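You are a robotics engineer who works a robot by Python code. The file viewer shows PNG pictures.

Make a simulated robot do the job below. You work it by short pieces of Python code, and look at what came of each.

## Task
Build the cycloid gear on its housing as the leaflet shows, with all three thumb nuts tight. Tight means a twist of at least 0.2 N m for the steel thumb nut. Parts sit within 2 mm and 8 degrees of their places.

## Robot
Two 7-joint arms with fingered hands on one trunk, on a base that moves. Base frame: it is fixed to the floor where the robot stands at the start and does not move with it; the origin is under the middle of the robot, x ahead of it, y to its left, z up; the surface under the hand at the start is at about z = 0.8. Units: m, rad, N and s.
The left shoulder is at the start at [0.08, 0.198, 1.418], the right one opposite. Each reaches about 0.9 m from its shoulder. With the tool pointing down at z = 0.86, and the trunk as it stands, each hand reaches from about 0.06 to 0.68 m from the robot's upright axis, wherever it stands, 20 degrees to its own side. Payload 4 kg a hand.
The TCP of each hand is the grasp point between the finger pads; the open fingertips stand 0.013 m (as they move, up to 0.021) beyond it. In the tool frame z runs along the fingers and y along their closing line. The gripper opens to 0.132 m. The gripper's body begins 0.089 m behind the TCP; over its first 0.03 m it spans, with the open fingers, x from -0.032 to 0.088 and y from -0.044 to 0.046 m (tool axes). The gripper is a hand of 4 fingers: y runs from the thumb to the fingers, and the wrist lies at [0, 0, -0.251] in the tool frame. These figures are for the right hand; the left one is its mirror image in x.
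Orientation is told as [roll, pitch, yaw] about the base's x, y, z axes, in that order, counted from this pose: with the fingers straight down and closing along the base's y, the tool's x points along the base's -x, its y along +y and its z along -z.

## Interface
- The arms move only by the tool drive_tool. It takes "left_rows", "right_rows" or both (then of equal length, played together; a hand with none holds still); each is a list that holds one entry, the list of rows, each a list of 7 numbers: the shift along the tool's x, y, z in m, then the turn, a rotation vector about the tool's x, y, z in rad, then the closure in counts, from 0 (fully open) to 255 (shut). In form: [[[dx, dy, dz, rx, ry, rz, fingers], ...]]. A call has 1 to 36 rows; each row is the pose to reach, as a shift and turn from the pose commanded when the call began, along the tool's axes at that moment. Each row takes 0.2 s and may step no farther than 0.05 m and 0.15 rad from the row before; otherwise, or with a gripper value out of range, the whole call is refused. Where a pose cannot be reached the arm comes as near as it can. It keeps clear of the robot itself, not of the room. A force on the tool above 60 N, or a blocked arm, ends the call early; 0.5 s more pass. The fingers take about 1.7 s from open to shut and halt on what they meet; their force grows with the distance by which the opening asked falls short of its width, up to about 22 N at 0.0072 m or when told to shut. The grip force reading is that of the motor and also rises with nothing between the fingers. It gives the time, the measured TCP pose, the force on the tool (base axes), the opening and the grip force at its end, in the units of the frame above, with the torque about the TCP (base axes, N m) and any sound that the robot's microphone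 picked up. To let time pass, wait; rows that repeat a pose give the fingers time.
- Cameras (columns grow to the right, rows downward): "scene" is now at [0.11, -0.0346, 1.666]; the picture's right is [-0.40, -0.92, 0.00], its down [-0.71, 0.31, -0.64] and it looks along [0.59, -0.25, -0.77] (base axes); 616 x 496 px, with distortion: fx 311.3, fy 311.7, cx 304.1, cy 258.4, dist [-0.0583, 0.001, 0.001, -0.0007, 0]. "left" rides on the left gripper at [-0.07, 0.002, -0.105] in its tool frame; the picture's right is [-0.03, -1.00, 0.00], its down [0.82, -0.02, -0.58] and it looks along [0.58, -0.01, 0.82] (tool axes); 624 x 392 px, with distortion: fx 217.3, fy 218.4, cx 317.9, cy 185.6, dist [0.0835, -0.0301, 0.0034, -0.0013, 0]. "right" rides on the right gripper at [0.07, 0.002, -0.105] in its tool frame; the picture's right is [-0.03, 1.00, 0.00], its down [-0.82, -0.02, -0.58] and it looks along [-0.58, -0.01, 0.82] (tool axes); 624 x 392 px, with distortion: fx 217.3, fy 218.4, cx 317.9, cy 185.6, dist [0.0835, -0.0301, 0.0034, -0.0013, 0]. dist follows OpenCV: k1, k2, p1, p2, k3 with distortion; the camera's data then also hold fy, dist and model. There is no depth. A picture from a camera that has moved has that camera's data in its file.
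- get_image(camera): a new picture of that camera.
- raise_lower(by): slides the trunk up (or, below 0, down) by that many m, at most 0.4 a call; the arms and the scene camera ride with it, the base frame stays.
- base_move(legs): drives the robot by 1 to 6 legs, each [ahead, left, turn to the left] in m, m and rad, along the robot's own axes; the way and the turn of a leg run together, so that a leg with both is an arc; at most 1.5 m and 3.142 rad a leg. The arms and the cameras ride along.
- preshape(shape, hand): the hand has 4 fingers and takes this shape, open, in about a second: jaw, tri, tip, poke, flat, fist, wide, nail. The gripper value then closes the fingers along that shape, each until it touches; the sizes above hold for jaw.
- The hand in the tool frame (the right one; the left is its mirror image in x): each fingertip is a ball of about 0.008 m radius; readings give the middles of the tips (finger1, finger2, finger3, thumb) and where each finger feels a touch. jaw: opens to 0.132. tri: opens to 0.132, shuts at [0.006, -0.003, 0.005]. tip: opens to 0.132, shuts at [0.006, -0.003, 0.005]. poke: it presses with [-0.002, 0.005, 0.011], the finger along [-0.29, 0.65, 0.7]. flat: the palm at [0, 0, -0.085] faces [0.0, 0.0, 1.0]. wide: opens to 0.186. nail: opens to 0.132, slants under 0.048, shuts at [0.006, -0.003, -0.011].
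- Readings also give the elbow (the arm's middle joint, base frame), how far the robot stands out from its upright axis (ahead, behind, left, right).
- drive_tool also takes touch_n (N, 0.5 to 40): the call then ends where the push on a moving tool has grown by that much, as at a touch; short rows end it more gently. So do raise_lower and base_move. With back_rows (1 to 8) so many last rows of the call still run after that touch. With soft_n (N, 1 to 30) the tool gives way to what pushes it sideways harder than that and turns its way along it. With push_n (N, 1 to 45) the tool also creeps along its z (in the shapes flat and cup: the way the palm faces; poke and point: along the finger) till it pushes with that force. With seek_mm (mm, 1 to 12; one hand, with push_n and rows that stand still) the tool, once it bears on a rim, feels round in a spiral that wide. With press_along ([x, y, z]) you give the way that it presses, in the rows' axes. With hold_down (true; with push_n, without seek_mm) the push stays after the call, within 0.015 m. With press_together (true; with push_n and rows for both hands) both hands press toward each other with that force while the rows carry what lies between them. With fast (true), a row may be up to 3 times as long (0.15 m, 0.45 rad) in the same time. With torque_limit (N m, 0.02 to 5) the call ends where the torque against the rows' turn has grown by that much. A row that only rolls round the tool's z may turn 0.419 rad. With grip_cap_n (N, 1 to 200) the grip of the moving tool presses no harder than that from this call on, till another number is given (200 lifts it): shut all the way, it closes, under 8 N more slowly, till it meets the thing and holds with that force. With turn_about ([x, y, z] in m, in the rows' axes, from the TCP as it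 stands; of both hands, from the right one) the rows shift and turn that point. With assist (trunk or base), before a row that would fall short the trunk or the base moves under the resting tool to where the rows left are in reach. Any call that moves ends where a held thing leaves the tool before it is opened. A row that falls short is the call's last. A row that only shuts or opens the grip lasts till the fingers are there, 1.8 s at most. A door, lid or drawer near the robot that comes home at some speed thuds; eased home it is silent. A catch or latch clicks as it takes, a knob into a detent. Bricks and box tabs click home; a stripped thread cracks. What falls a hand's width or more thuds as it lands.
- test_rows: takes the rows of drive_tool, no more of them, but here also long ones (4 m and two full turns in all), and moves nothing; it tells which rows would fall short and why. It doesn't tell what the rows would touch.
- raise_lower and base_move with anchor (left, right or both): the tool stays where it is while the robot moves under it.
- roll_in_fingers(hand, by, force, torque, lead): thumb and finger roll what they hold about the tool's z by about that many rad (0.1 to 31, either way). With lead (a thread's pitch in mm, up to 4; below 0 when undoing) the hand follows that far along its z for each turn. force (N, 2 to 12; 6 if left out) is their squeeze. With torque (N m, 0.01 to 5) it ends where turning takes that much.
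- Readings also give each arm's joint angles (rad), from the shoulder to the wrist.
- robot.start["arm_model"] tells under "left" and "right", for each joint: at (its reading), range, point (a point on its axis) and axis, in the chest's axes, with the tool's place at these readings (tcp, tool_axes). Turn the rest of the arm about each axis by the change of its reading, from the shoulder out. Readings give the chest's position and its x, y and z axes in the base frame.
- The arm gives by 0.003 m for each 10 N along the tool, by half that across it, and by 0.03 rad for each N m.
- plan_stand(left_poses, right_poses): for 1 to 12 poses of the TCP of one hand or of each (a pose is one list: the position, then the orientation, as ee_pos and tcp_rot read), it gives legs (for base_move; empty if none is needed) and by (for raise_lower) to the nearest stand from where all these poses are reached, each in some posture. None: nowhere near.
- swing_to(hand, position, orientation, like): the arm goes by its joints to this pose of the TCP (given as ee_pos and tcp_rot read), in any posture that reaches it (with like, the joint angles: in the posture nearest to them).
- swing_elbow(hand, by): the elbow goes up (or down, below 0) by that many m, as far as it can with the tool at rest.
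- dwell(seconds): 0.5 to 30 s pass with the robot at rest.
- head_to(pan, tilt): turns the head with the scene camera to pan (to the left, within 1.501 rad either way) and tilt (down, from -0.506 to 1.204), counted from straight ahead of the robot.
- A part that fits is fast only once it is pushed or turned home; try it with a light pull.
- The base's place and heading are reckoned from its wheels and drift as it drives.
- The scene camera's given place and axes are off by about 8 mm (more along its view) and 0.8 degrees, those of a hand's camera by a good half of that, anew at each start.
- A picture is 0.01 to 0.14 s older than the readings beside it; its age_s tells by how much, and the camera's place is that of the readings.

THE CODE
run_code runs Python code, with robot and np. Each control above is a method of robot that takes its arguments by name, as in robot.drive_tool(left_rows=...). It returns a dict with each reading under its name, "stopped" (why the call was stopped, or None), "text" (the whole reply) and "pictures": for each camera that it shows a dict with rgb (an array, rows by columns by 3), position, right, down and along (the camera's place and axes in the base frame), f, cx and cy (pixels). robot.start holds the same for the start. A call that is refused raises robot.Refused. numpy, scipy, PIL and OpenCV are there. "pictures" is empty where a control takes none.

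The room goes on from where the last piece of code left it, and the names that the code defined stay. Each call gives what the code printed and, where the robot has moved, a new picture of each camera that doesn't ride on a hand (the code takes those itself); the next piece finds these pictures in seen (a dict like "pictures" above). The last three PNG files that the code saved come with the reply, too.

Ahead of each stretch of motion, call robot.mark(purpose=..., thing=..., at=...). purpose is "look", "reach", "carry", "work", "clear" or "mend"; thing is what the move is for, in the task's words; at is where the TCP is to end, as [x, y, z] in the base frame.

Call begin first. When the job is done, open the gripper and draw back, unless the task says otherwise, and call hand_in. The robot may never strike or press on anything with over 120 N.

Request:
begin()

```text
The code runs in /workdir/runs/start0.
time: 0.0
left_ee_pos: [0.582, -0.018, 1.0926]
left_tcp_rot: [0.001, 0.002, 0.001]
left_force: [-0.9, -0.1, 0.5]
left_ft_torque: [-0.02, -0.01, 0.0]
left_width: 0.132
left_grip_force: 0.0
left_shape: jaw
left_fingertips: [[-0.0176, 0.0748, 0.0046], [0.0176, 0.0735, 0.0051], [0.0179, -0.0739, 0.0048], [-0.0171, -0.074, 0.0052]]
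left_joint angles: [-0.407, 0.564, 0.564, 0.927, 1.878, 2.827, -2.428]
left_elbow: [0.3156, 0.0974, 1.2374]
right_ee_pos: [0.3309, -0.3178, 0.9862]
right_tcp_rot: [-0.001, 0.002, 0.0]
right_force: [0.1, -0.2, 0.3]
right_ft_torque: [-0.01, 0.0, 0.03]
right_width: 0.1318
right_grip_force: 0.1
right_shape: jaw
right_fingertips: [[0.017, 0.0743, 0.0047], [-0.0182, 0.0738, 0.0051], [-0.018, -0.0749, 0.005], [0.0178, -0.0731, 0.0048]]
right_joint angles: [0.452, -0.77, 1.161, 1.573, 2.1, 2.573, 0.077]
right_elbow: [0.0634, -0.1902, 1.151]
trunk travel left (down, up): [-0.827, 0.013]
robot x, y, heading: [0.0024, -0.0004, -0.002]
stands out: [0.677, 0.275, 0.286, 0.402]
chest position: [0.0029, -0.0008, 1.4174]
chest axes: [[1.0, 0.0, -0.002], [0.0, 1.0, 0.0008], [0.002, -0.0008, 1.0]]
head pan, tilt: [-0.408, 0.876]
at 0 s; pictures: scene
```

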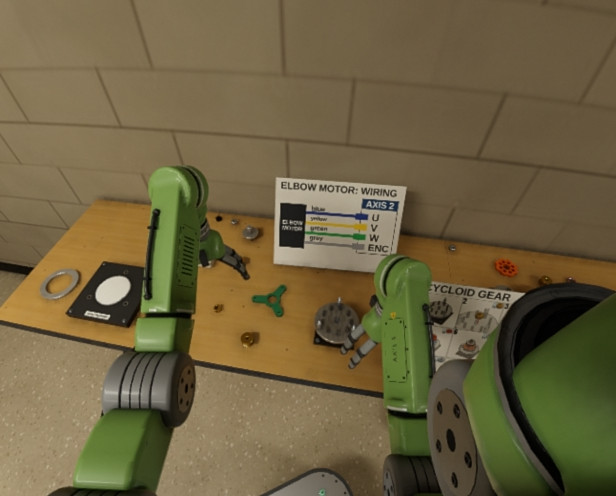

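```python
from PIL import Image
import cv2, json
print(robot.start.keys())
def save(p,name,scale=2):
    im=Image.fromarray(p['rgb'] if isinstance(p,dict) else p)
    im=im.resize((int(im.width*scale),int(im.height*scale)),Image.LANCZOS); im.save(name)
for c in ['scene','left','right']:
    r=robot.get_image(camera=c)
    print(r.keys())
    p=r['pictures'][c]
    print({k:v for k,v in p.items() if k!='rgb'})
    save(p,c+'.png',2.5 if c=='scene' else 2)
print(robot.start['arm_model'])
```

```text
dict_keys(['stopped', 'text', 'time', 'left_ee_pos', 'left_tcp_rot', 'left_force', 'left_ft_torque', 'left_width', 'left_grip_force', 'left_shape', 'left_fingertips', 'left_joint angles', 'left_elbow', 'right_ee_pos', 'right_tcp_rot', 'right_force', 'right_ft_torque', 'right_width', 'right_grip_force', 'right_shape', 'right_fingertips', 'right_joint angles', 'right_elbow', 'trunk travel left (down, up)', 'robot x, y, heading', 'stands out', 'chest position', 'chest axes', 'head pan, tilt', 'pictures', 'arm_model'])
dict_keys(['stopped', 'text', 'taken', 'pictures'])
{'position': array([ 0.11  , -0.0346,  1.666 ]), 'right': array([-0.3968, -0.9179,  0.    ]), 'down': array([-0.7066,  0.3054, -0.6383]), 'along': array([ 0.5859, -0.2533, -0.7698]), 'f': 311.3, 'cx': 304.1, 'cy': 258.4, 'fy': 311.7, 'dist': array([-0.0583,  0.001 ,  0.001 , -0.0007,  0.    ]), 'model': 'radial', 'age_s': 0.1}
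dict_keys(['stopped', 'text', 'taken', 'pictures'])
{'position': array([ 0.6522, -0.0168,  1.1988]), 'right': array([ 0.0259, -0.9997, -0.0013]), 'down': array([-0.8159, -0.0219,  0.5778]), 'along': array([-0.5776, -0.014 , -0.8162]), 'f': 217.3, 'cx': 317.9, 'cy': 185.6, 'fy': 218.4, 'dist': array([ 0.0835, -0.0301,  0.0034, -0.0013,  0.    ]), 'model': 'radial', 'age_s': 0.111}
dict_keys(['stopped', 'text', 'taken', 'pictures'])
{'position': array([ 0.2597, -0.3176,  1.0904]), 'right': array([ 0.0252,  0.9997, -0.0013]), 'down': array([ 0.8162, -0.0198,  0.5775]), 'along': array([ 0.5772, -0.0156, -0.8164]), 'f': 217.3, 'cx': 317.9, 'cy': 185.6, 'fy': 218.4, 'dist': array([ 0.0835, -0.0301,  0.0034, -0.0013,  0.    ]), 'model': 'radial', 'age_s': 0.104}
{'left': {'at': [-0.40649, 0.56339, 0.56392, 0.9259, 1.8771, 2.82726, -2.42845], 'range': [[-1.8675, 1.8675], [-1.15192, 2.16421], [-0.45379, 1.65806], [0.03491, 2.56563], [-2.86234, 2.86234], [-2.86234, 2.86234], [-3.00197, 3.00197]], 'point': [[0.077, 0.1988, 0.1002], [0.0772, 0.1987, 0.0001], [0.1598, 0.1631, -0.1417], [0.3134, 0.097, -0.1808], [0.4082, 0.0562, -0.1672], [0.5768, -0.0164, -0.0705], [0.5771, -0.0165, -0.1405]], 'axis': [[-0.002, 0.0008, 1.0], [-0.3954, -0.9185, 0.0], [-0.3954, -0.9185, 0.0], [-0.3954, -0.9185, 0.0], [-0.8127, 0.3499, -0.4659], [-0.6565, 0.567, 0.4975], [-0.0032, 0.001, 1.0]], 'slides': [False, False, False, False, False, False, False], 'tcp': [0.5776, -0.0166, -0.3219], 'tool_axes': [[-1.0, 0.0, -0.0032], [0.0, 1.0, -0.001], [0.0032, -0.001, -1.0]]}, 'right': {'at': [0.45117, -0.76952, 1.16117, 1.57202, 2.09946, 2.57349, 0.07732], 'range': [[-1.8675, 1.8675], [-1.15192, 2.16421], [-0.45379, 1.65806], [0.03491, 2.56563], [-2.86234, 2.86234], [-2.86234, 2.86234], [-3.00197, 3.00197]], 'point':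 [[0.077, -0.1962, 0.1005], [0.0772, -0.1963, 0.0005], [-0.0278, -0.1455, -0.1204], [0.0602, -0.1881, -0.2617], [0.1538, -0.2334, -0.2574], [0.3261, -0.3169, -0.1775], [0.3263, -0.317, -0.2475]], 'axis': [[0.002, -0.0008, -1.0], [-0.436, -0.8999, -0.0001], [-0.436, -0.8999, -0.0001], [-0.436, -0.8999, -0.0001], [0.8306, -0.4025, 0.3848], [0.8649, 0.0664, -0.4976], [0.003, -0.001, -1.0]], 'slides': [False, False, False, False, False, False, False], 'tcp': [0.3269, -0.3172, -0.4289], 'tool_axes': [[-1.0, -0.0001, -0.003], [0.0, 1.0, -0.001], [0.003, -0.001, -1.0]]}}
at 0 s; pictures: scene.png, left.png, right.png
```

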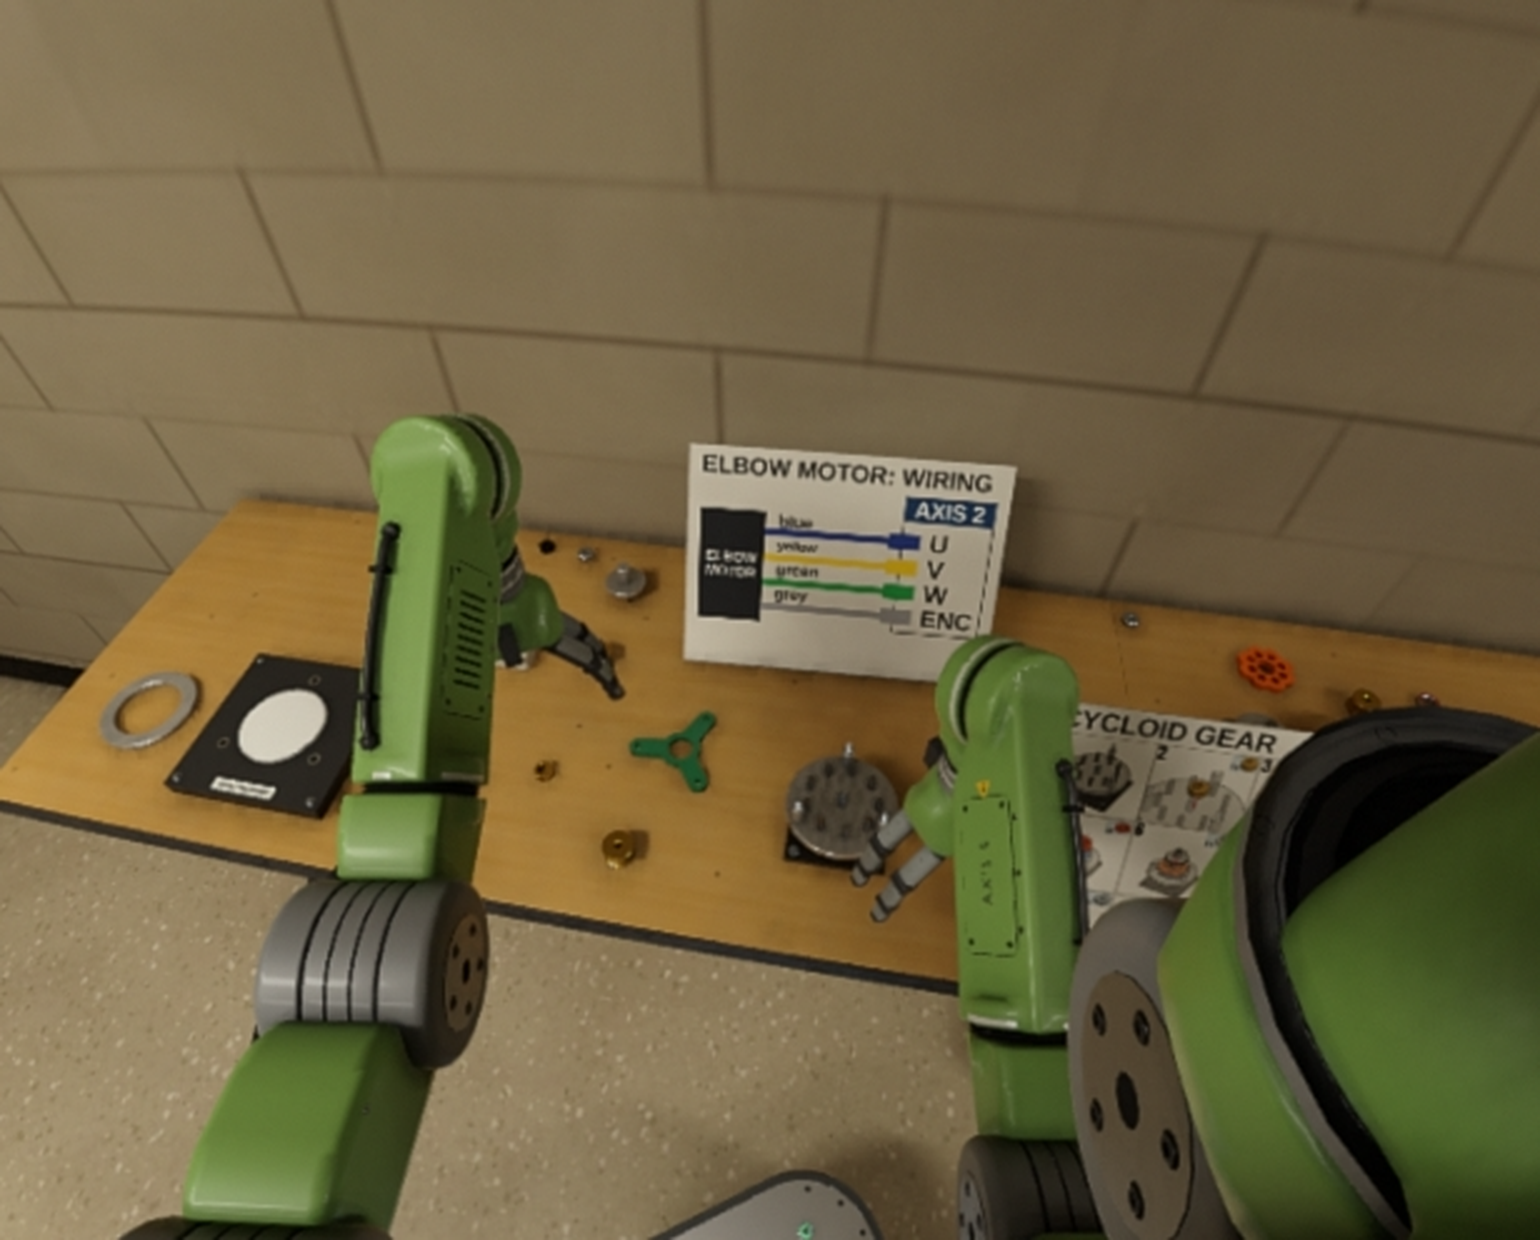

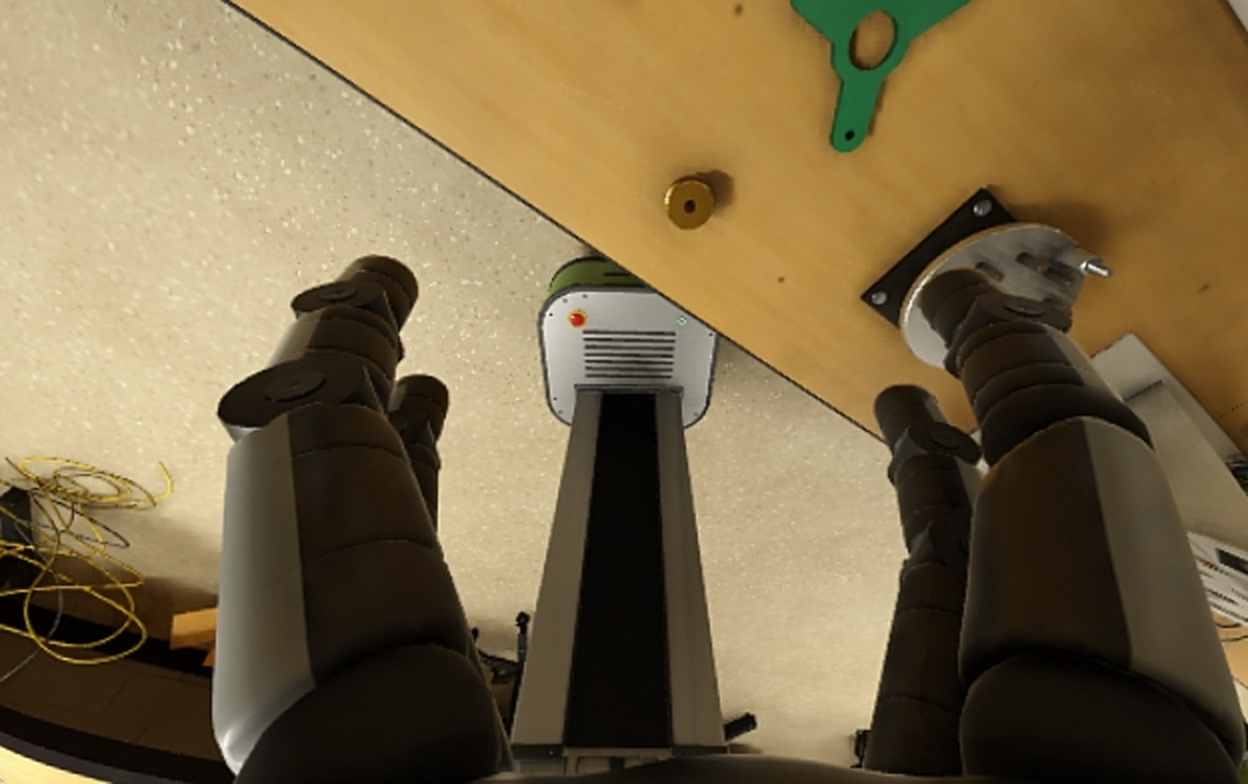

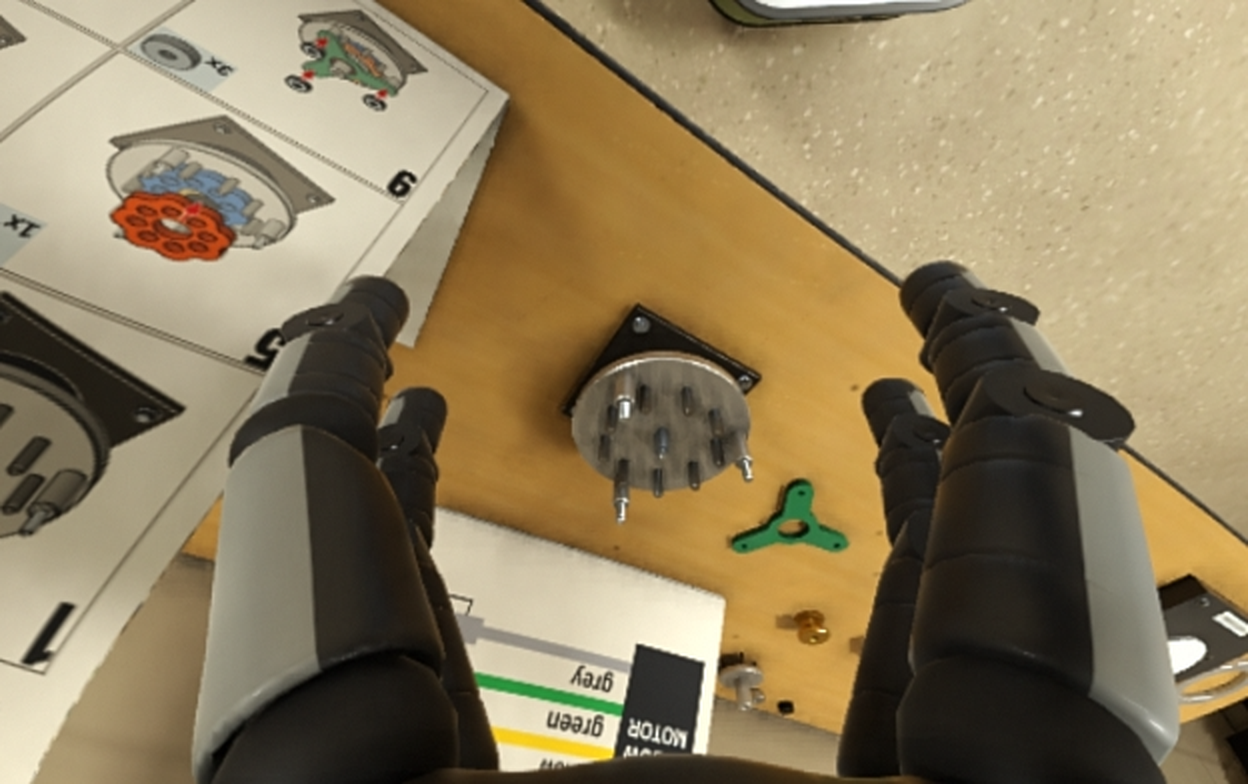

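```python
from scipy.spatial.transform import Rotation as Rot
np.set_printoptions(precision=4,suppress=True,linewidth=150)
def K(p): return np.array([[p['f'],0,p['cx']],[0,p['fy'],p['cy']],[0,0,1.]])
def Rc(p): return np.array([p['right'],p['down'],p['along']]).T
def ray(p,u,v):
    n=cv2.undistortPointsIter(np.array([[[u,v]]],float),K(p),np.array(p['dist'],float),None,None,(3,100,1e-9))[0,0]
    d=Rc(p)@np.array([n[0],n[1],1.]); return d/np.linalg.norm(d)
def hit(p,u,v,z):
    d=ray(p,u,v); o=np.array(p['position']); return o+d*(z-o[2])/d[2]
def proj(p,X):
    X=np.atleast_2d(np.array(X,float)); Xc=(X-p['position'])@Rc(p)
    return cv2.projectPoints(Xc,np.zeros(3),np.zeros(3),K(p),np.array(p['dist'],float))[0][:,0]
def tri(obs):
    A=np.zeros((3,3));b=np.zeros(3)
    for p,u,v in obs:
        d=ray(p,u,v);M=np.eye(3)-np.outer(d,d);A+=M;b+=M@p['position']
    X=np.linalg.solve(A,b)
    return X,[ (proj(p,X)[0]-[u,v]).round(1) for p,u,v in obs]
def pic(c): return robot.get_image(camera=c)['pictures'][c]
def crop(p,box,name,s=6,rot=0,grid=True):
    from PIL import ImageDraw
    im=Image.fromarray(p['rgb']).crop(box); im=im.resize((im.width*s,im.height*s),Image.BICUBIC)
    if grid:
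        d=ImageDraw.Draw(im)
        step=10 if s>=6 else 20
        for u in range((box[0]//step+1)*step,box[2],step):
            x=(u-box[0]+.5)*s; d.line([x,0,x,8],fill=(255,0,0)); d.text((x+2,8),str(u),fill=(255,0,0))
        for v in range((box[1]//step+1)*step,box[3],step):
            y=(v-box[1]+.5)*s; d.line([0,y,8,y],fill=(255,0,0)); d.text((10,y-4),str(v),fill=(255,0,0))
    if rot: im=im.rotate(rot,expand=True)
    im.save(name)
S0,L0,R0=pic('scene'),pic('left'),pic('right')
for n,(u,v) in dict(housing=(842,810),spider=(681,747),brass=(619,850),brass2=(545,770),brass3=(612,655),steel=(626,582),black=(547,547),nut=(586,555),nut2=(1130,620),orange=(1265,668),brassR=(1363,700),e1=(0,805),e2=(950,990),b1=(240,502),b2=(1540,655)).items():
    print(n,hit(S0,u/2.5,v/2.5,0.8))
print(tri([(S0,681/2.5,747/2.5),(L0,872/2,40/2),(R0,793/2,526/2)]))
crop(S0,(180,190,400,380),'a.png',6)
crop(S0,(400,220,616,380),'b.png',6)
crop(R0,(0,0,300,392),'c.png',4,180,False)
```

```text
housing [ 0.4882 -0.308   0.8   ]
spider [ 0.6531 -0.1566  0.8   ]
brass [ 0.5463 -0.0397  0.8   ]
brass2 [0.6893 0.0157 0.8   ]
brass3 [ 0.8382 -0.1178  0.8   ]
steel [ 0.9705 -0.1792  0.8   ]
black [ 1.0984 -0.0844  0.8   ]
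nut [ 1.0545 -0.1379  0.8   ]
nut2 [ 0.5947 -0.8523  0.8   ]
orange [ 0.441  -0.9758  0.8   ]
brassR [ 0.3389 -1.0664  0.8   ]
e1 [0.917  0.6986 0.8   ]
e2 [ 0.2505 -0.3167  0.8   ]
b1 [1.438 0.393 0.8  ]
b2 [ 0.2787 -1.4135  0.8   ]
(array([ 0.6562, -0.1668,  0.8091]), [array([ 2.4, -3.3]), array([-11.3,   5.4]), array([-0.4,  0.1])])
at 0 s; pictures: a.png, b.png, c.png
```

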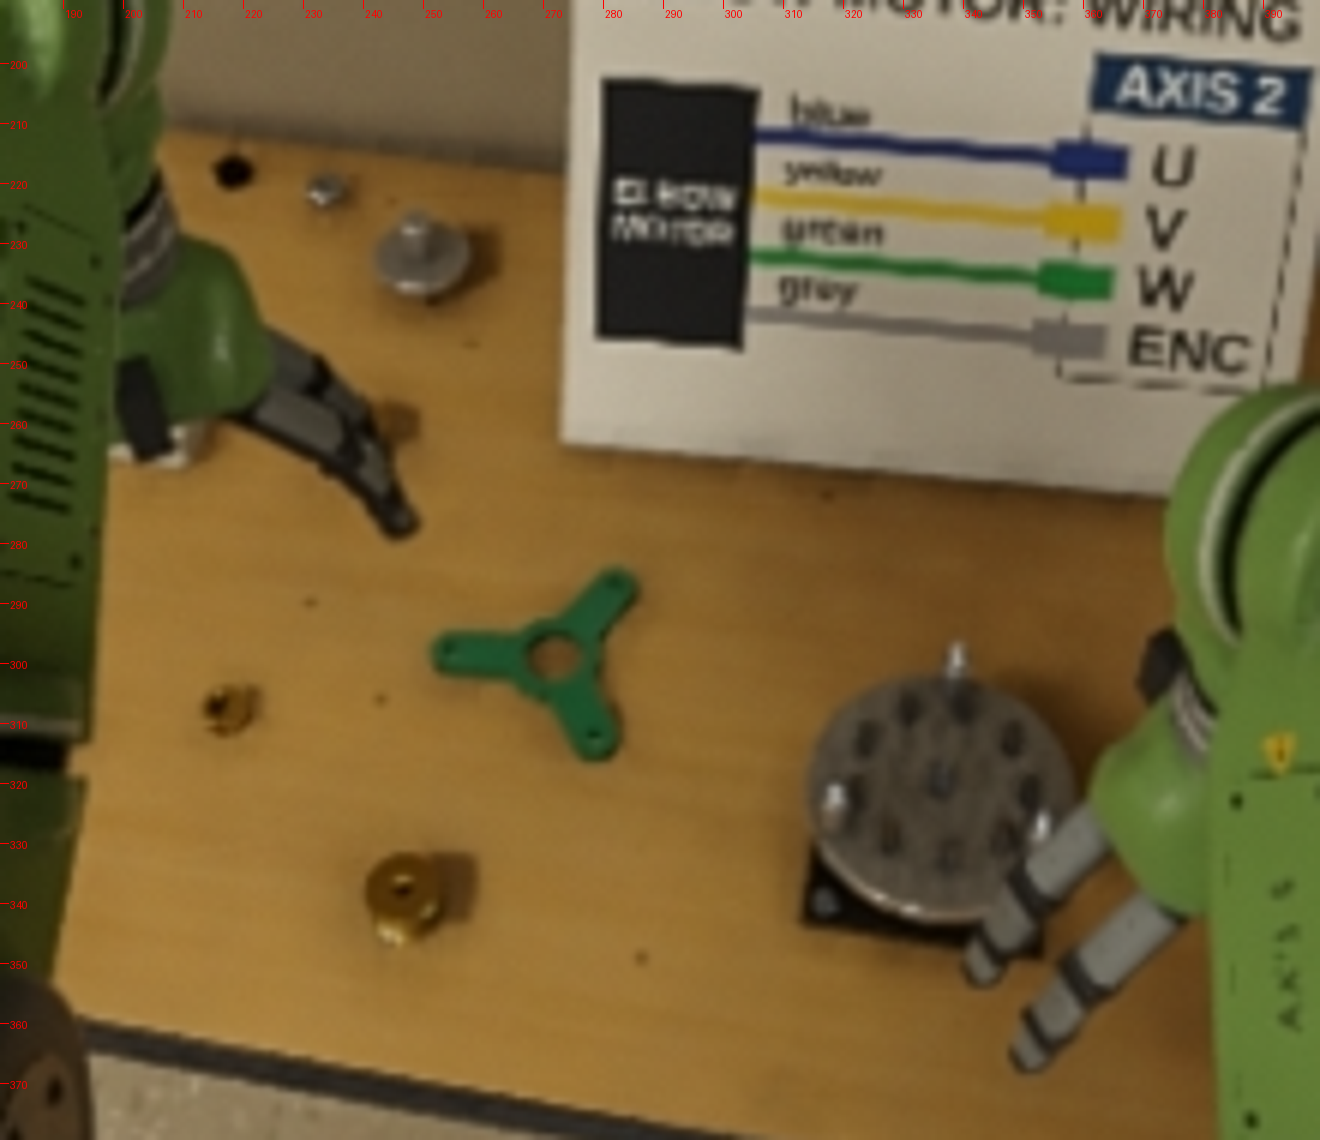

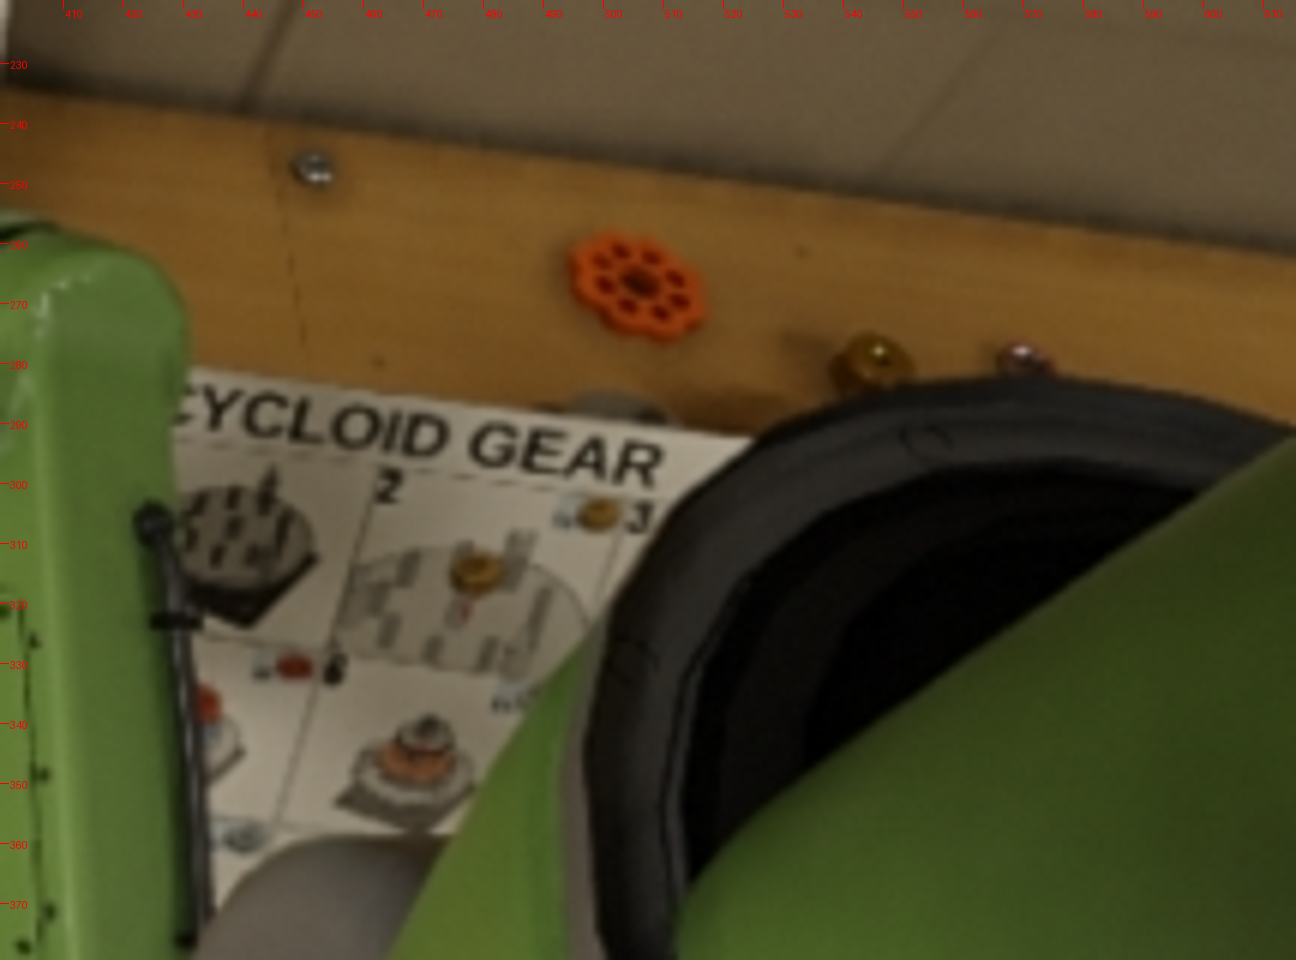

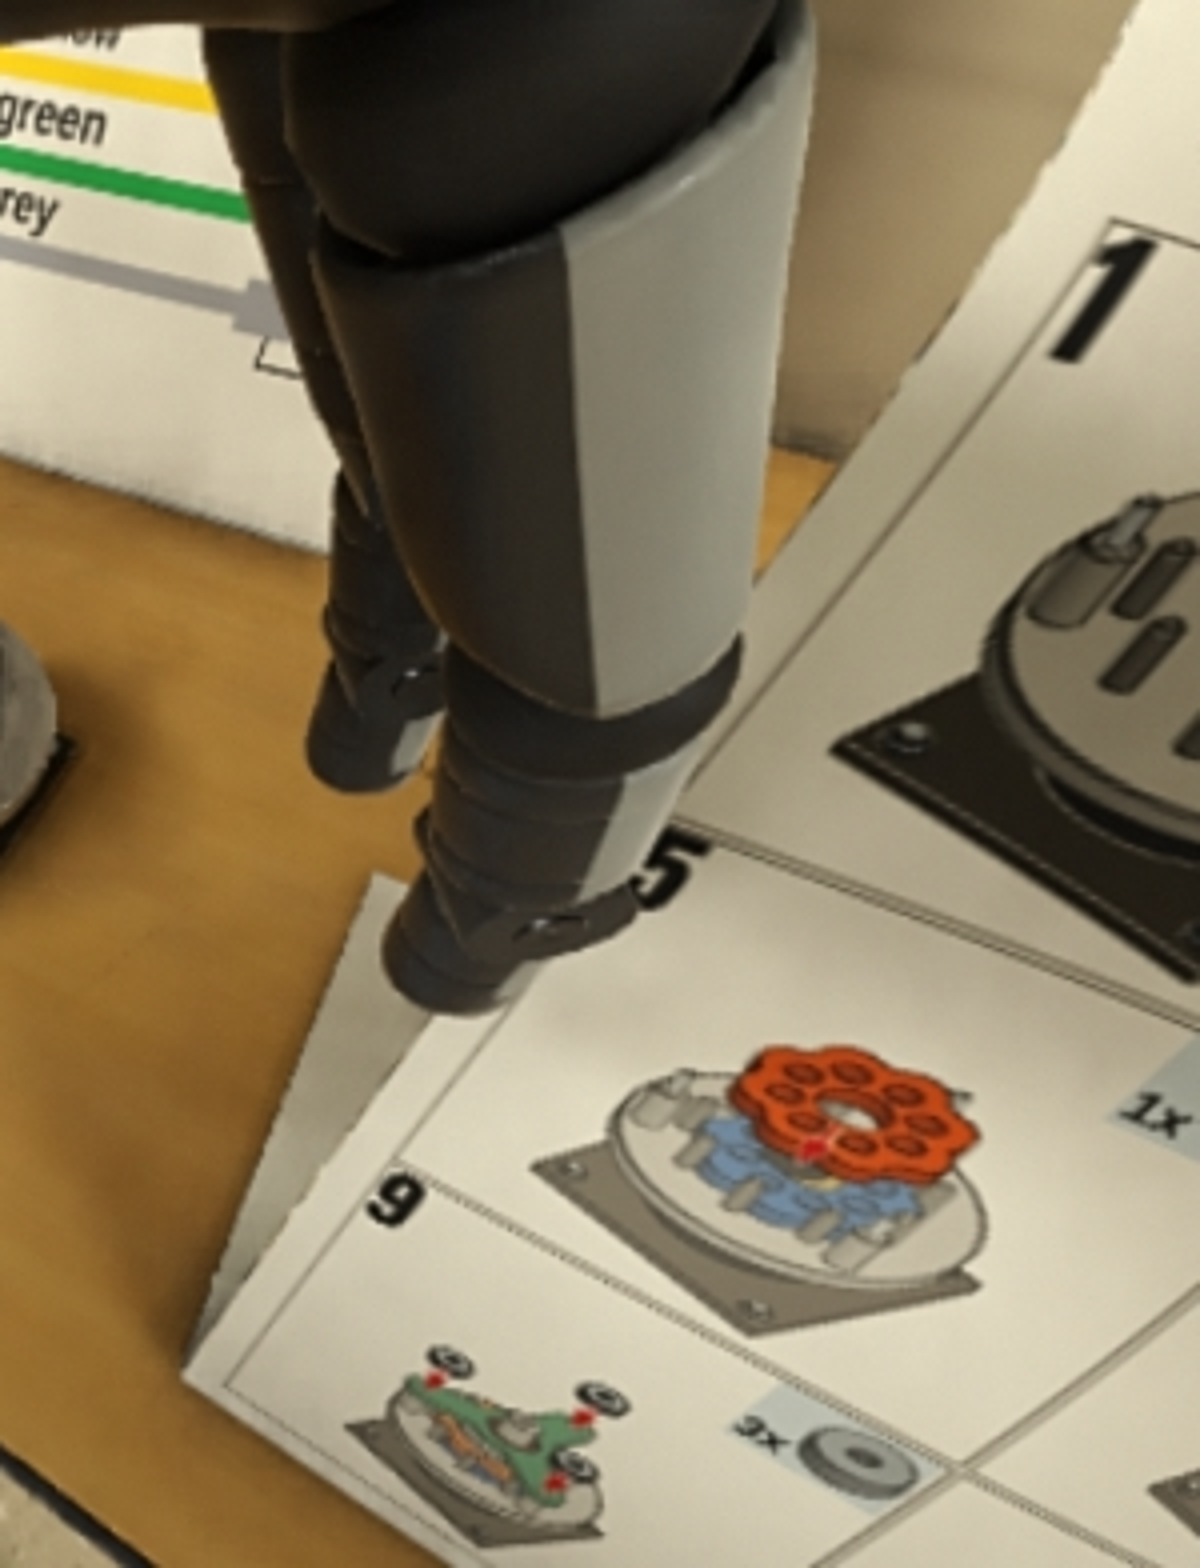

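```python
th=np.arctan2(-0.549,0.836)
def uv(X): 
    X=np.array(X); return np.array([X[0]*np.cos(th)+X[1]*np.sin(th),-X[0]*np.sin(th)+X[1]*np.cos(th),X[2]])
for n,(u,v) in dict(bl=(254,48.5),back=(207,173),e1=(262,0),e2=(450,140),e3=(624,265),h1=(319,152),h2=(380,188),h3=(281,206)).items():
    print(n,uv(hit(R0,u,v,0.8)))
for n,(u,v) in dict(back=(567,167),e1=(112,0),e2=(440,220),h1=(431,148),h2=(492,93)).items():
    print('L',n,uv(hit(L0,u,v,0.8)))
# leaflet: '2' number, panel crossings
print(uv(tri([(S0,452,327.5),(R0,-40,100)])[0]))
for z in [0.9,0.95,1.0,1.05,1.1]:
    print(z,uv(hit(S0,430,281,z)),uv(hit(S0,524,292,z)),uv(hit(R0,22,332,z)))
print(uv(hit(S0,274,263,0.8)),uv(hit(S0,375,272,0.8)))
```

```text
bl [ 0.4454 -0.1732  0.8   ]
back [ 0.636  -0.1728  0.8   ]
e1 [ 0.4034 -0.1813  0.8   ]
e2 [0.4025 0.1004 0.8   ]
e3 [0.3991 0.6224 0.8   ]
h1 [ 0.5139 -0.0454  0.8   ]
h2 [0.5162 0.074  0.8   ]
h3 [ 0.6369 -0.0467  0.8   ]
L back [ 0.6479 -0.2011  0.8   ]
L e1 [0.4165 0.5881 0.8   ]
L e2 [ 0.4098 -0.1219  0.8   ]
L h1 [0.524  0.0522 0.8   ]
L h2 [0.6447 0.0524 0.8   ]
[ 0.5212 -0.2721  0.9684]
0.9 [ 0.7149 -0.2524  0.9   ] [ 0.722  -0.5375  0.9   ] [ 1.072  -0.3435  0.9   ]
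0.95 [ 0.6755 -0.2338  0.95  ] [ 0.6821 -0.5003  0.95  ] [ 0.8933 -0.2856  0.95  ]
1.0 [ 0.6361 -0.2153  1.    ] [ 0.6422 -0.4632  1.    ] [ 0.7145 -0.2276  1.    ]
1.05 [ 0.5966 -0.1968  1.05  ] [ 0.6023 -0.426   1.05  ] [ 0.5358 -0.1697  1.05  ]
1.1 [ 0.5572 -0.1783  1.1   ] [ 0.5624 -0.3889  1.1   ] [ 0.3571 -0.1118  1.1   ]
[0.7788 0.2573 0.8   ] [ 0.8003 -0.1     0.8   ]
at 0 s; pictures: none, as the robot has not moved
```

```python
from scipy.interpolate import CubicSpline, PchipInterpolator
RD=np.diag([-1.,1,-1])
ST=dict(robot.start)
def upd(r):
    for k,v in r.items():
        if k not in('pictures',): ST[k]=v
    return r
def Rof(rpy): return Rot.from_euler('xyz',rpy).as_matrix()@RD
def rpyof(R): return Rot.from_matrix(R@RD).as_euler('xyz')
def pose(h): return np.array(ST[h+'_ee_pos'],float),Rof(ST[h+'_tcp_rot'])
CL={'left':0,'right':0}
def show(r,hs=('left','right')):
    print('t',r.get('time'),'stopped:',r.get('stopped'),'base',r.get('robot x, y, heading'))
    for h in hs:
        print(' ',h,r[h+'_ee_pos'],r[h+'_tcp_rot'],'F',r[h+'_force'],'T',r[h+'_ft_torque'],'w',r[h+'_width'],'g',r[h+'_grip_force'],'q',r[h+'_joint angles'])
    known=('time','left_','right_','trunk travel','robot x','stands out','chest','head pan')
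    for l in r['text'].split('\n'):
        if not l.startswith(known) or 'touch' in l: print('  |',l)
def path(h,wps,n=None,vmax=0.04,wmax=0.12,cl=None,clspan=(0,1)):
    """wps: list of (pos, rpy) in base frame (yaw unwrapped relative to present); smooth path -> rows"""
    p0,R0=pose(h); e0=np.array(ST[h+'_tcp_rot'],float)
    P=[p0];E=[e0]
    for w in wps:
        P.append(np.array(w[0],float)); 
        if w[1] is None: E.append(E[-1].copy())
        else:
            e=np.array(w[1],float)
            if len(w)<3: e[2]=E[-1][2]+(e[2]-E[-1][2]+np.pi)%(2*np.pi)-np.pi
            else: e[2]=E[-1][2]+w[2]
            E.append(e)
    P=np.array(P);E=np.array(E)
    d=np.maximum(np.linalg.norm(np.diff(P,axis=0),axis=1)/vmax,np.linalg.norm(np.diff(E,axis=0),axis=1)/wmax)+1e-6
    s=np.r_[0,np.cumsum(d)]
    f=PchipInterpolator(s,np.c_[P,E])
    c0=CL[h]; c1=c0 if cl is None else cl
    N=n or max(1,int(np.ceil(s[-1])))
    while True:
        t=np.arange(1,N+1)/N
        tt=0.6*t+0.4*(3*t*t-2*t**3) if N>2 else t
        X=f(tt*s[-1]); rows=[]; ok=True; pp,Rp=p0,R0
        for x,ti in zip(X,t):
            R=Rof(x[3:]); 
            if np.linalg.norm(x[:3]-pp)>0.049 or Rot.from_matrix(Rp.T@R).magnitude()>0.147: ok=False
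            pp,Rp=x[:3],R
            a=np.clip((ti-clspan[0])/max(1e-6,clspan[1]-clspan[0]),0,1)
            rows.append([*map(float,R0.T@(x[:3]-p0)),*map(float,Rot.from_matrix(R0.T@R).as_rotvec()),float(c0+(c1-c0)*a)])
        if ok: return rows
        N+=1
def drive(left=None,right=None,quiet=False,**kw):
    a={}
    if left is not None and right is not None:
        while len(left)<len(right): left=left+[left[-1]]
        while len(right)<len(left): right=right+[right[-1]]
    if left is not None: a['left_rows']=[left]
    if right is not None: a['right_rows']=[right]
    r=upd(robot.drive_tool(**a,**kw))
    if left is not None: CL['left']=left[-1][6]
    if right is not None: CL['right']=right[-1][6]
    if not quiet: show(r,[h for h,x in(('left',left),('right',right)) if x is not None])
    return r
def test(left=None,right=None):
    a={}
    if left is not None and right is not None:
        while len(left)<len(right): left=left+[left[-1]]
        while len(right)<len(left): right=right+[right[-1]]
    if left is not None: a['left_rows']=[left]
    if right is not None: a['right_rows']=[right]
    print(robot.test_rows(**a)['text'])
lr=path('left',[([0.36,0.28,1.12],[0,0,3.1],3.1)])
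rr=path('right',[([0.31,-0.32,1.05],[0,0,0])],n=12)
print(len(lr),len(rr)); test(lr,rr)
```

```text
26 12
left hand would fall short: row 14, 15, 16, 17, 18, 19, 20, 21, 22, 23, 24, 25, 26 (row 14: joint 3, 6 at its end (1 is at the shoulder); short by 0.011 m and 0.087 rad; no clear posture reaches the last pose from here; it does with the base -0.141 m ahead and 0.141 to the left; it does with the tool turned by [0.349, -0.384, 0.0] rad about the base axes; with assist the robot looks for a place from which the rows are in reach)
right hand would fall short: row 5, 6, 7, 8, 9, 10, 11, 12, 13, 14, 15, 16, 17, 18, 19, 20, 21, 22, 23, 24, 25, 26 (row 5: the arm would meet the robot's body; short by 0.006 m and 0.0 rad; no clear posture reaches the last pose from here; it does with the base 0.0 m ahead and 0.1 to the left; it does with the tool turned by [0.0, -0.262, 0.0] rad about the base axes; with assist the robot looks for a place from which the rows are in reach)
left fingertips at the last pose, as now bent (base frame): [[0.338, 0.208, 1.116], [0.374, 0.206, 1.116], [0.38, 0.354, 1.116], [0.344, 0.355, 1.115]]
right fingertips at the last pose, as now bent (base frame): [[0.291, -0.246, 1.046], [0.327, -0.246, 1.046], [0.327, -0.394, 1.046], [0.291, -0.394, 1.046]]
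at 0 s; pictures: scene
```

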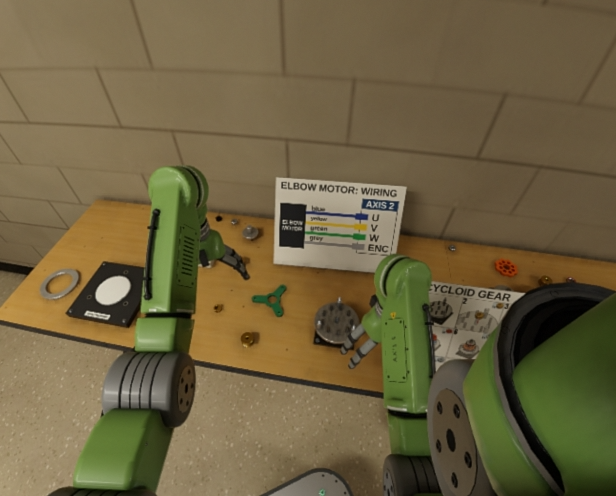

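```python
from scipy.optimize import least_squares
AM=robot.start['arm_model']
def fk(h,q,links=False):
    m=AM[h];R=np.eye(3);t=np.zeros(3);pts=[]
    for i in range(7):
        a=np.array(m['axis'][i]);a=a/np.linalg.norm(a);p=np.array(m['point'][i])
        pts.append(R@p+t)
        Ri=Rot.from_rotvec(a*(q[i]-m['at'][i])).as_matrix()
        t=R@(p-Ri@p)+t;R=R@Ri
    T=R@np.array(m['tcp'])+t;RR=R@np.array(m['tool_axes']).T
    return (T,RR,np.array(pts)) if links else (T,RR)
def ik(h,p,R,q0=None,chest=(0,0,1.4174)):
    rg=np.array(AM[h]['range']);q0=np.array(q0 if q0 is not None else AM[h]['at'])
    pc=np.array(p)-chest
    def res(q):
        T,RR=fk(h,q);return np.r_[(T-pc)*10,Rot.from_matrix(RR.T@R).as_rotvec(),0.003*(q-q0)]
    s=least_squares(res,np.clip(q0,rg[:,0]+.021,rg[:,1]-.021),bounds=(rg[:,0]+.02,rg[:,1]-.02))
    return s.x,np.linalg.norm(s.fun[:6])
for z in [0.82,0.9,1.0,1.05,1.1,1.15]:
    print(z,[(x,round(ik('right',[x,-0.2,z],Rof([0,0,0]))[1],2)) for x in [0.2,0.25,0.3,0.35,0.4,0.45,0.5,0.55,0.6,0.65,0.7,0.75]])
for tgt in [[0.40,0.36,1.03],[0.42,0.3,1.0],[0.36,0.36,1.0],[0.42,0.4,1.1]]:
    test(path('left',[(tgt,[0,0,3.1],3.1)]))
for tgt in [[0.34,-0.36,1.03],[0.33,-0.38,1.05]]:
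    test(None,path('right',[(tgt,[0,0,0])]))
```

```text
0.82 [(0.2, np.float64(0.0)), (0.25, np.float64(0.0)), (0.3, np.float64(0.0)), (0.35, np.float64(0.0)), (0.4, np.float64(0.0)), (0.45, np.float64(0.0)), (0.5, np.float64(0.0)), (0.55, np.float64(0.0)), (0.6, np.float64(0.0)), (0.65, np.float64(0.1)), (0.7, np.float64(0.3)), (0.75, np.float64(0.53))]
0.9 [(0.2, np.float64(0.0)), (0.25, np.float64(0.0)), (0.3, np.float64(0.0)), (0.35, np.float64(0.0)), (0.4, np.float64(0.0)), (0.45, np.float64(0.0)), (0.5, np.float64(0.0)), (0.55, np.float64(0.0)), (0.6, np.float64(0.0)), (0.65, np.float64(0.0)), (0.7, np.float64(0.12)), (0.75, np.float64(0.32))]
1.0 [(0.2, np.float64(0.0)), (0.25, np.float64(0.0)), (0.3, np.float64(0.0)), (0.35, np.float64(0.0)), (0.4, np.float64(0.0)), (0.45, np.float64(0.0)), (0.5, np.float64(0.0)), (0.55, np.float64(0.0)), (0.6, np.float64(0.0)), (0.65, np.float64(0.0)), (0.7, np.float64(0.0)), (0.75, np.float64(0.18))]
1.05 [(0.2, np.float64(0.05)), (0.25, np.float64(0.04)), (0.3, np.float64(0.0)), (0.35, np.float64(0.0)), (0.4, np.float64(0.0)), (0.45, np.float64(0.0)), (0.5, np.float64(0.0)), (0.55, np.float64(0.0)), (0.6, np.float64(0.0)), (0.65, np.float64(0.0)), (0.7, np.float64(0.0)), (0.75, np.float64(0.14))]
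1.1 [(0.2, np.float64(0.26)), (0.25, np.float64(0.21)), (0.3, np.float64(0.16)), (0.35, np.float64(0.08)), (0.4, np.float64(0.08)), (0.45, np.float64(0.03)), (0.5, np.float64(0.0)), (0.55, np.float64(0.0)), (0.6, np.float64(0.0)), (0.65, np.float64(0.0)), (0.7, np.float64(0.0)), (0.75, np.float64(0.11))]
1.15 [(0.2, np.float64(0.58)), (0.25, np.float64(0.36)), (0.3, np.float64(0.33)), (0.35, np.float64(0.23)), (0.4, np.float64(0.24)), (0.45, np.float64(0.21)), (0.5, np.float64(0.11)), (0.55, np.float64(0.0)), (0.6, np.float64(0.0)), (0.65, np.float64(0.0)), (0.7, np.float64(0.0)), (0.75, np.float64(0.1))]
every row is in reach
left fingertips at the last pose, as now bent (base frame): [[0.378, 0.287, 1.026], [0.414, 0.286, 1.026], [0.42, 0.434, 1.026], [0.384, 0.435, 1.025]]
every row is in reach
left fingertips at the last pose, as now bent (base frame): [[0.398, 0.227, 0.996], [0.434, 0.226, 0.996], [0.44, 0.374, 0.996], [0.404, 0.375, 0.996]]
every row is in reach
left fingertips at the last pose, as now bent (base frame): [[0.338, 0.287, 0.996], [0.374, 0.286, 0.996], [0.38, 0.434, 0.995], [0.344, 0.435, 0.995]]
every row is in reach
left fingertips at the last pose, as now bent (base frame): [[0.398, 0.328, 1.096], [0.434, 0.326, 1.096], [0.44, 0.474, 1.096], [0.404, 0.475, 1.095]]
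every row is in reach
right fingertips at the last pose, as now bent (base frame): [[0.321, -0.286, 1.026], [0.357, -0.286, 1.026], [0.357, -0.434, 1.026], [0.321, -0.434, 1.026]]
every row is in reach
right fingertips at the last pose, as now bent (base frame): [[0.311, -0.306, 1.046], [0.347, -0.306, 1.046], [0.347, -0.454, 1.046], [0.311, -0.454, 1.046]]
at 0 s; pictures: scene
```

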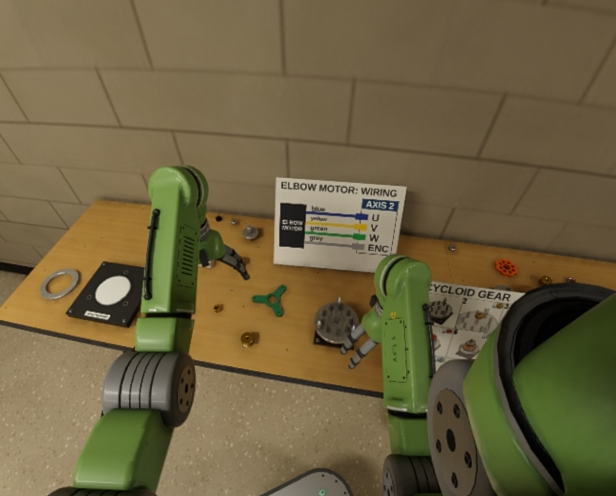

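```python
robot.mark(purpose='look',thing='parts on the bench',at=[0.40,0.36,1.03])
r=drive(left=path('left',[([0.40,0.36,1.03],[0,0,3.1],3.1)]))
S1,L1=pic('scene'),pic('left')
save(S1,'a.png',2.5);save(L1,'b.png',2)
```

```text
t 6.3 stopped: None base [0.0024, -0.0004, -0.002]
  left [0.3998, 0.3596, 1.0301] [0.003, 0.001, 3.098] F [-1.0, -0.2, -0.4] T [0.0, -0.02, 0.0] w 0.132 g 0.0 q [0.476, -0.511, 1.311, 1.176, 2.08, 2.604, -0.014]
  | left joints allow a turn about the tool's z of: [3.142, -3.142]
at 6 s; pictures: scene, a.png, b.png
```

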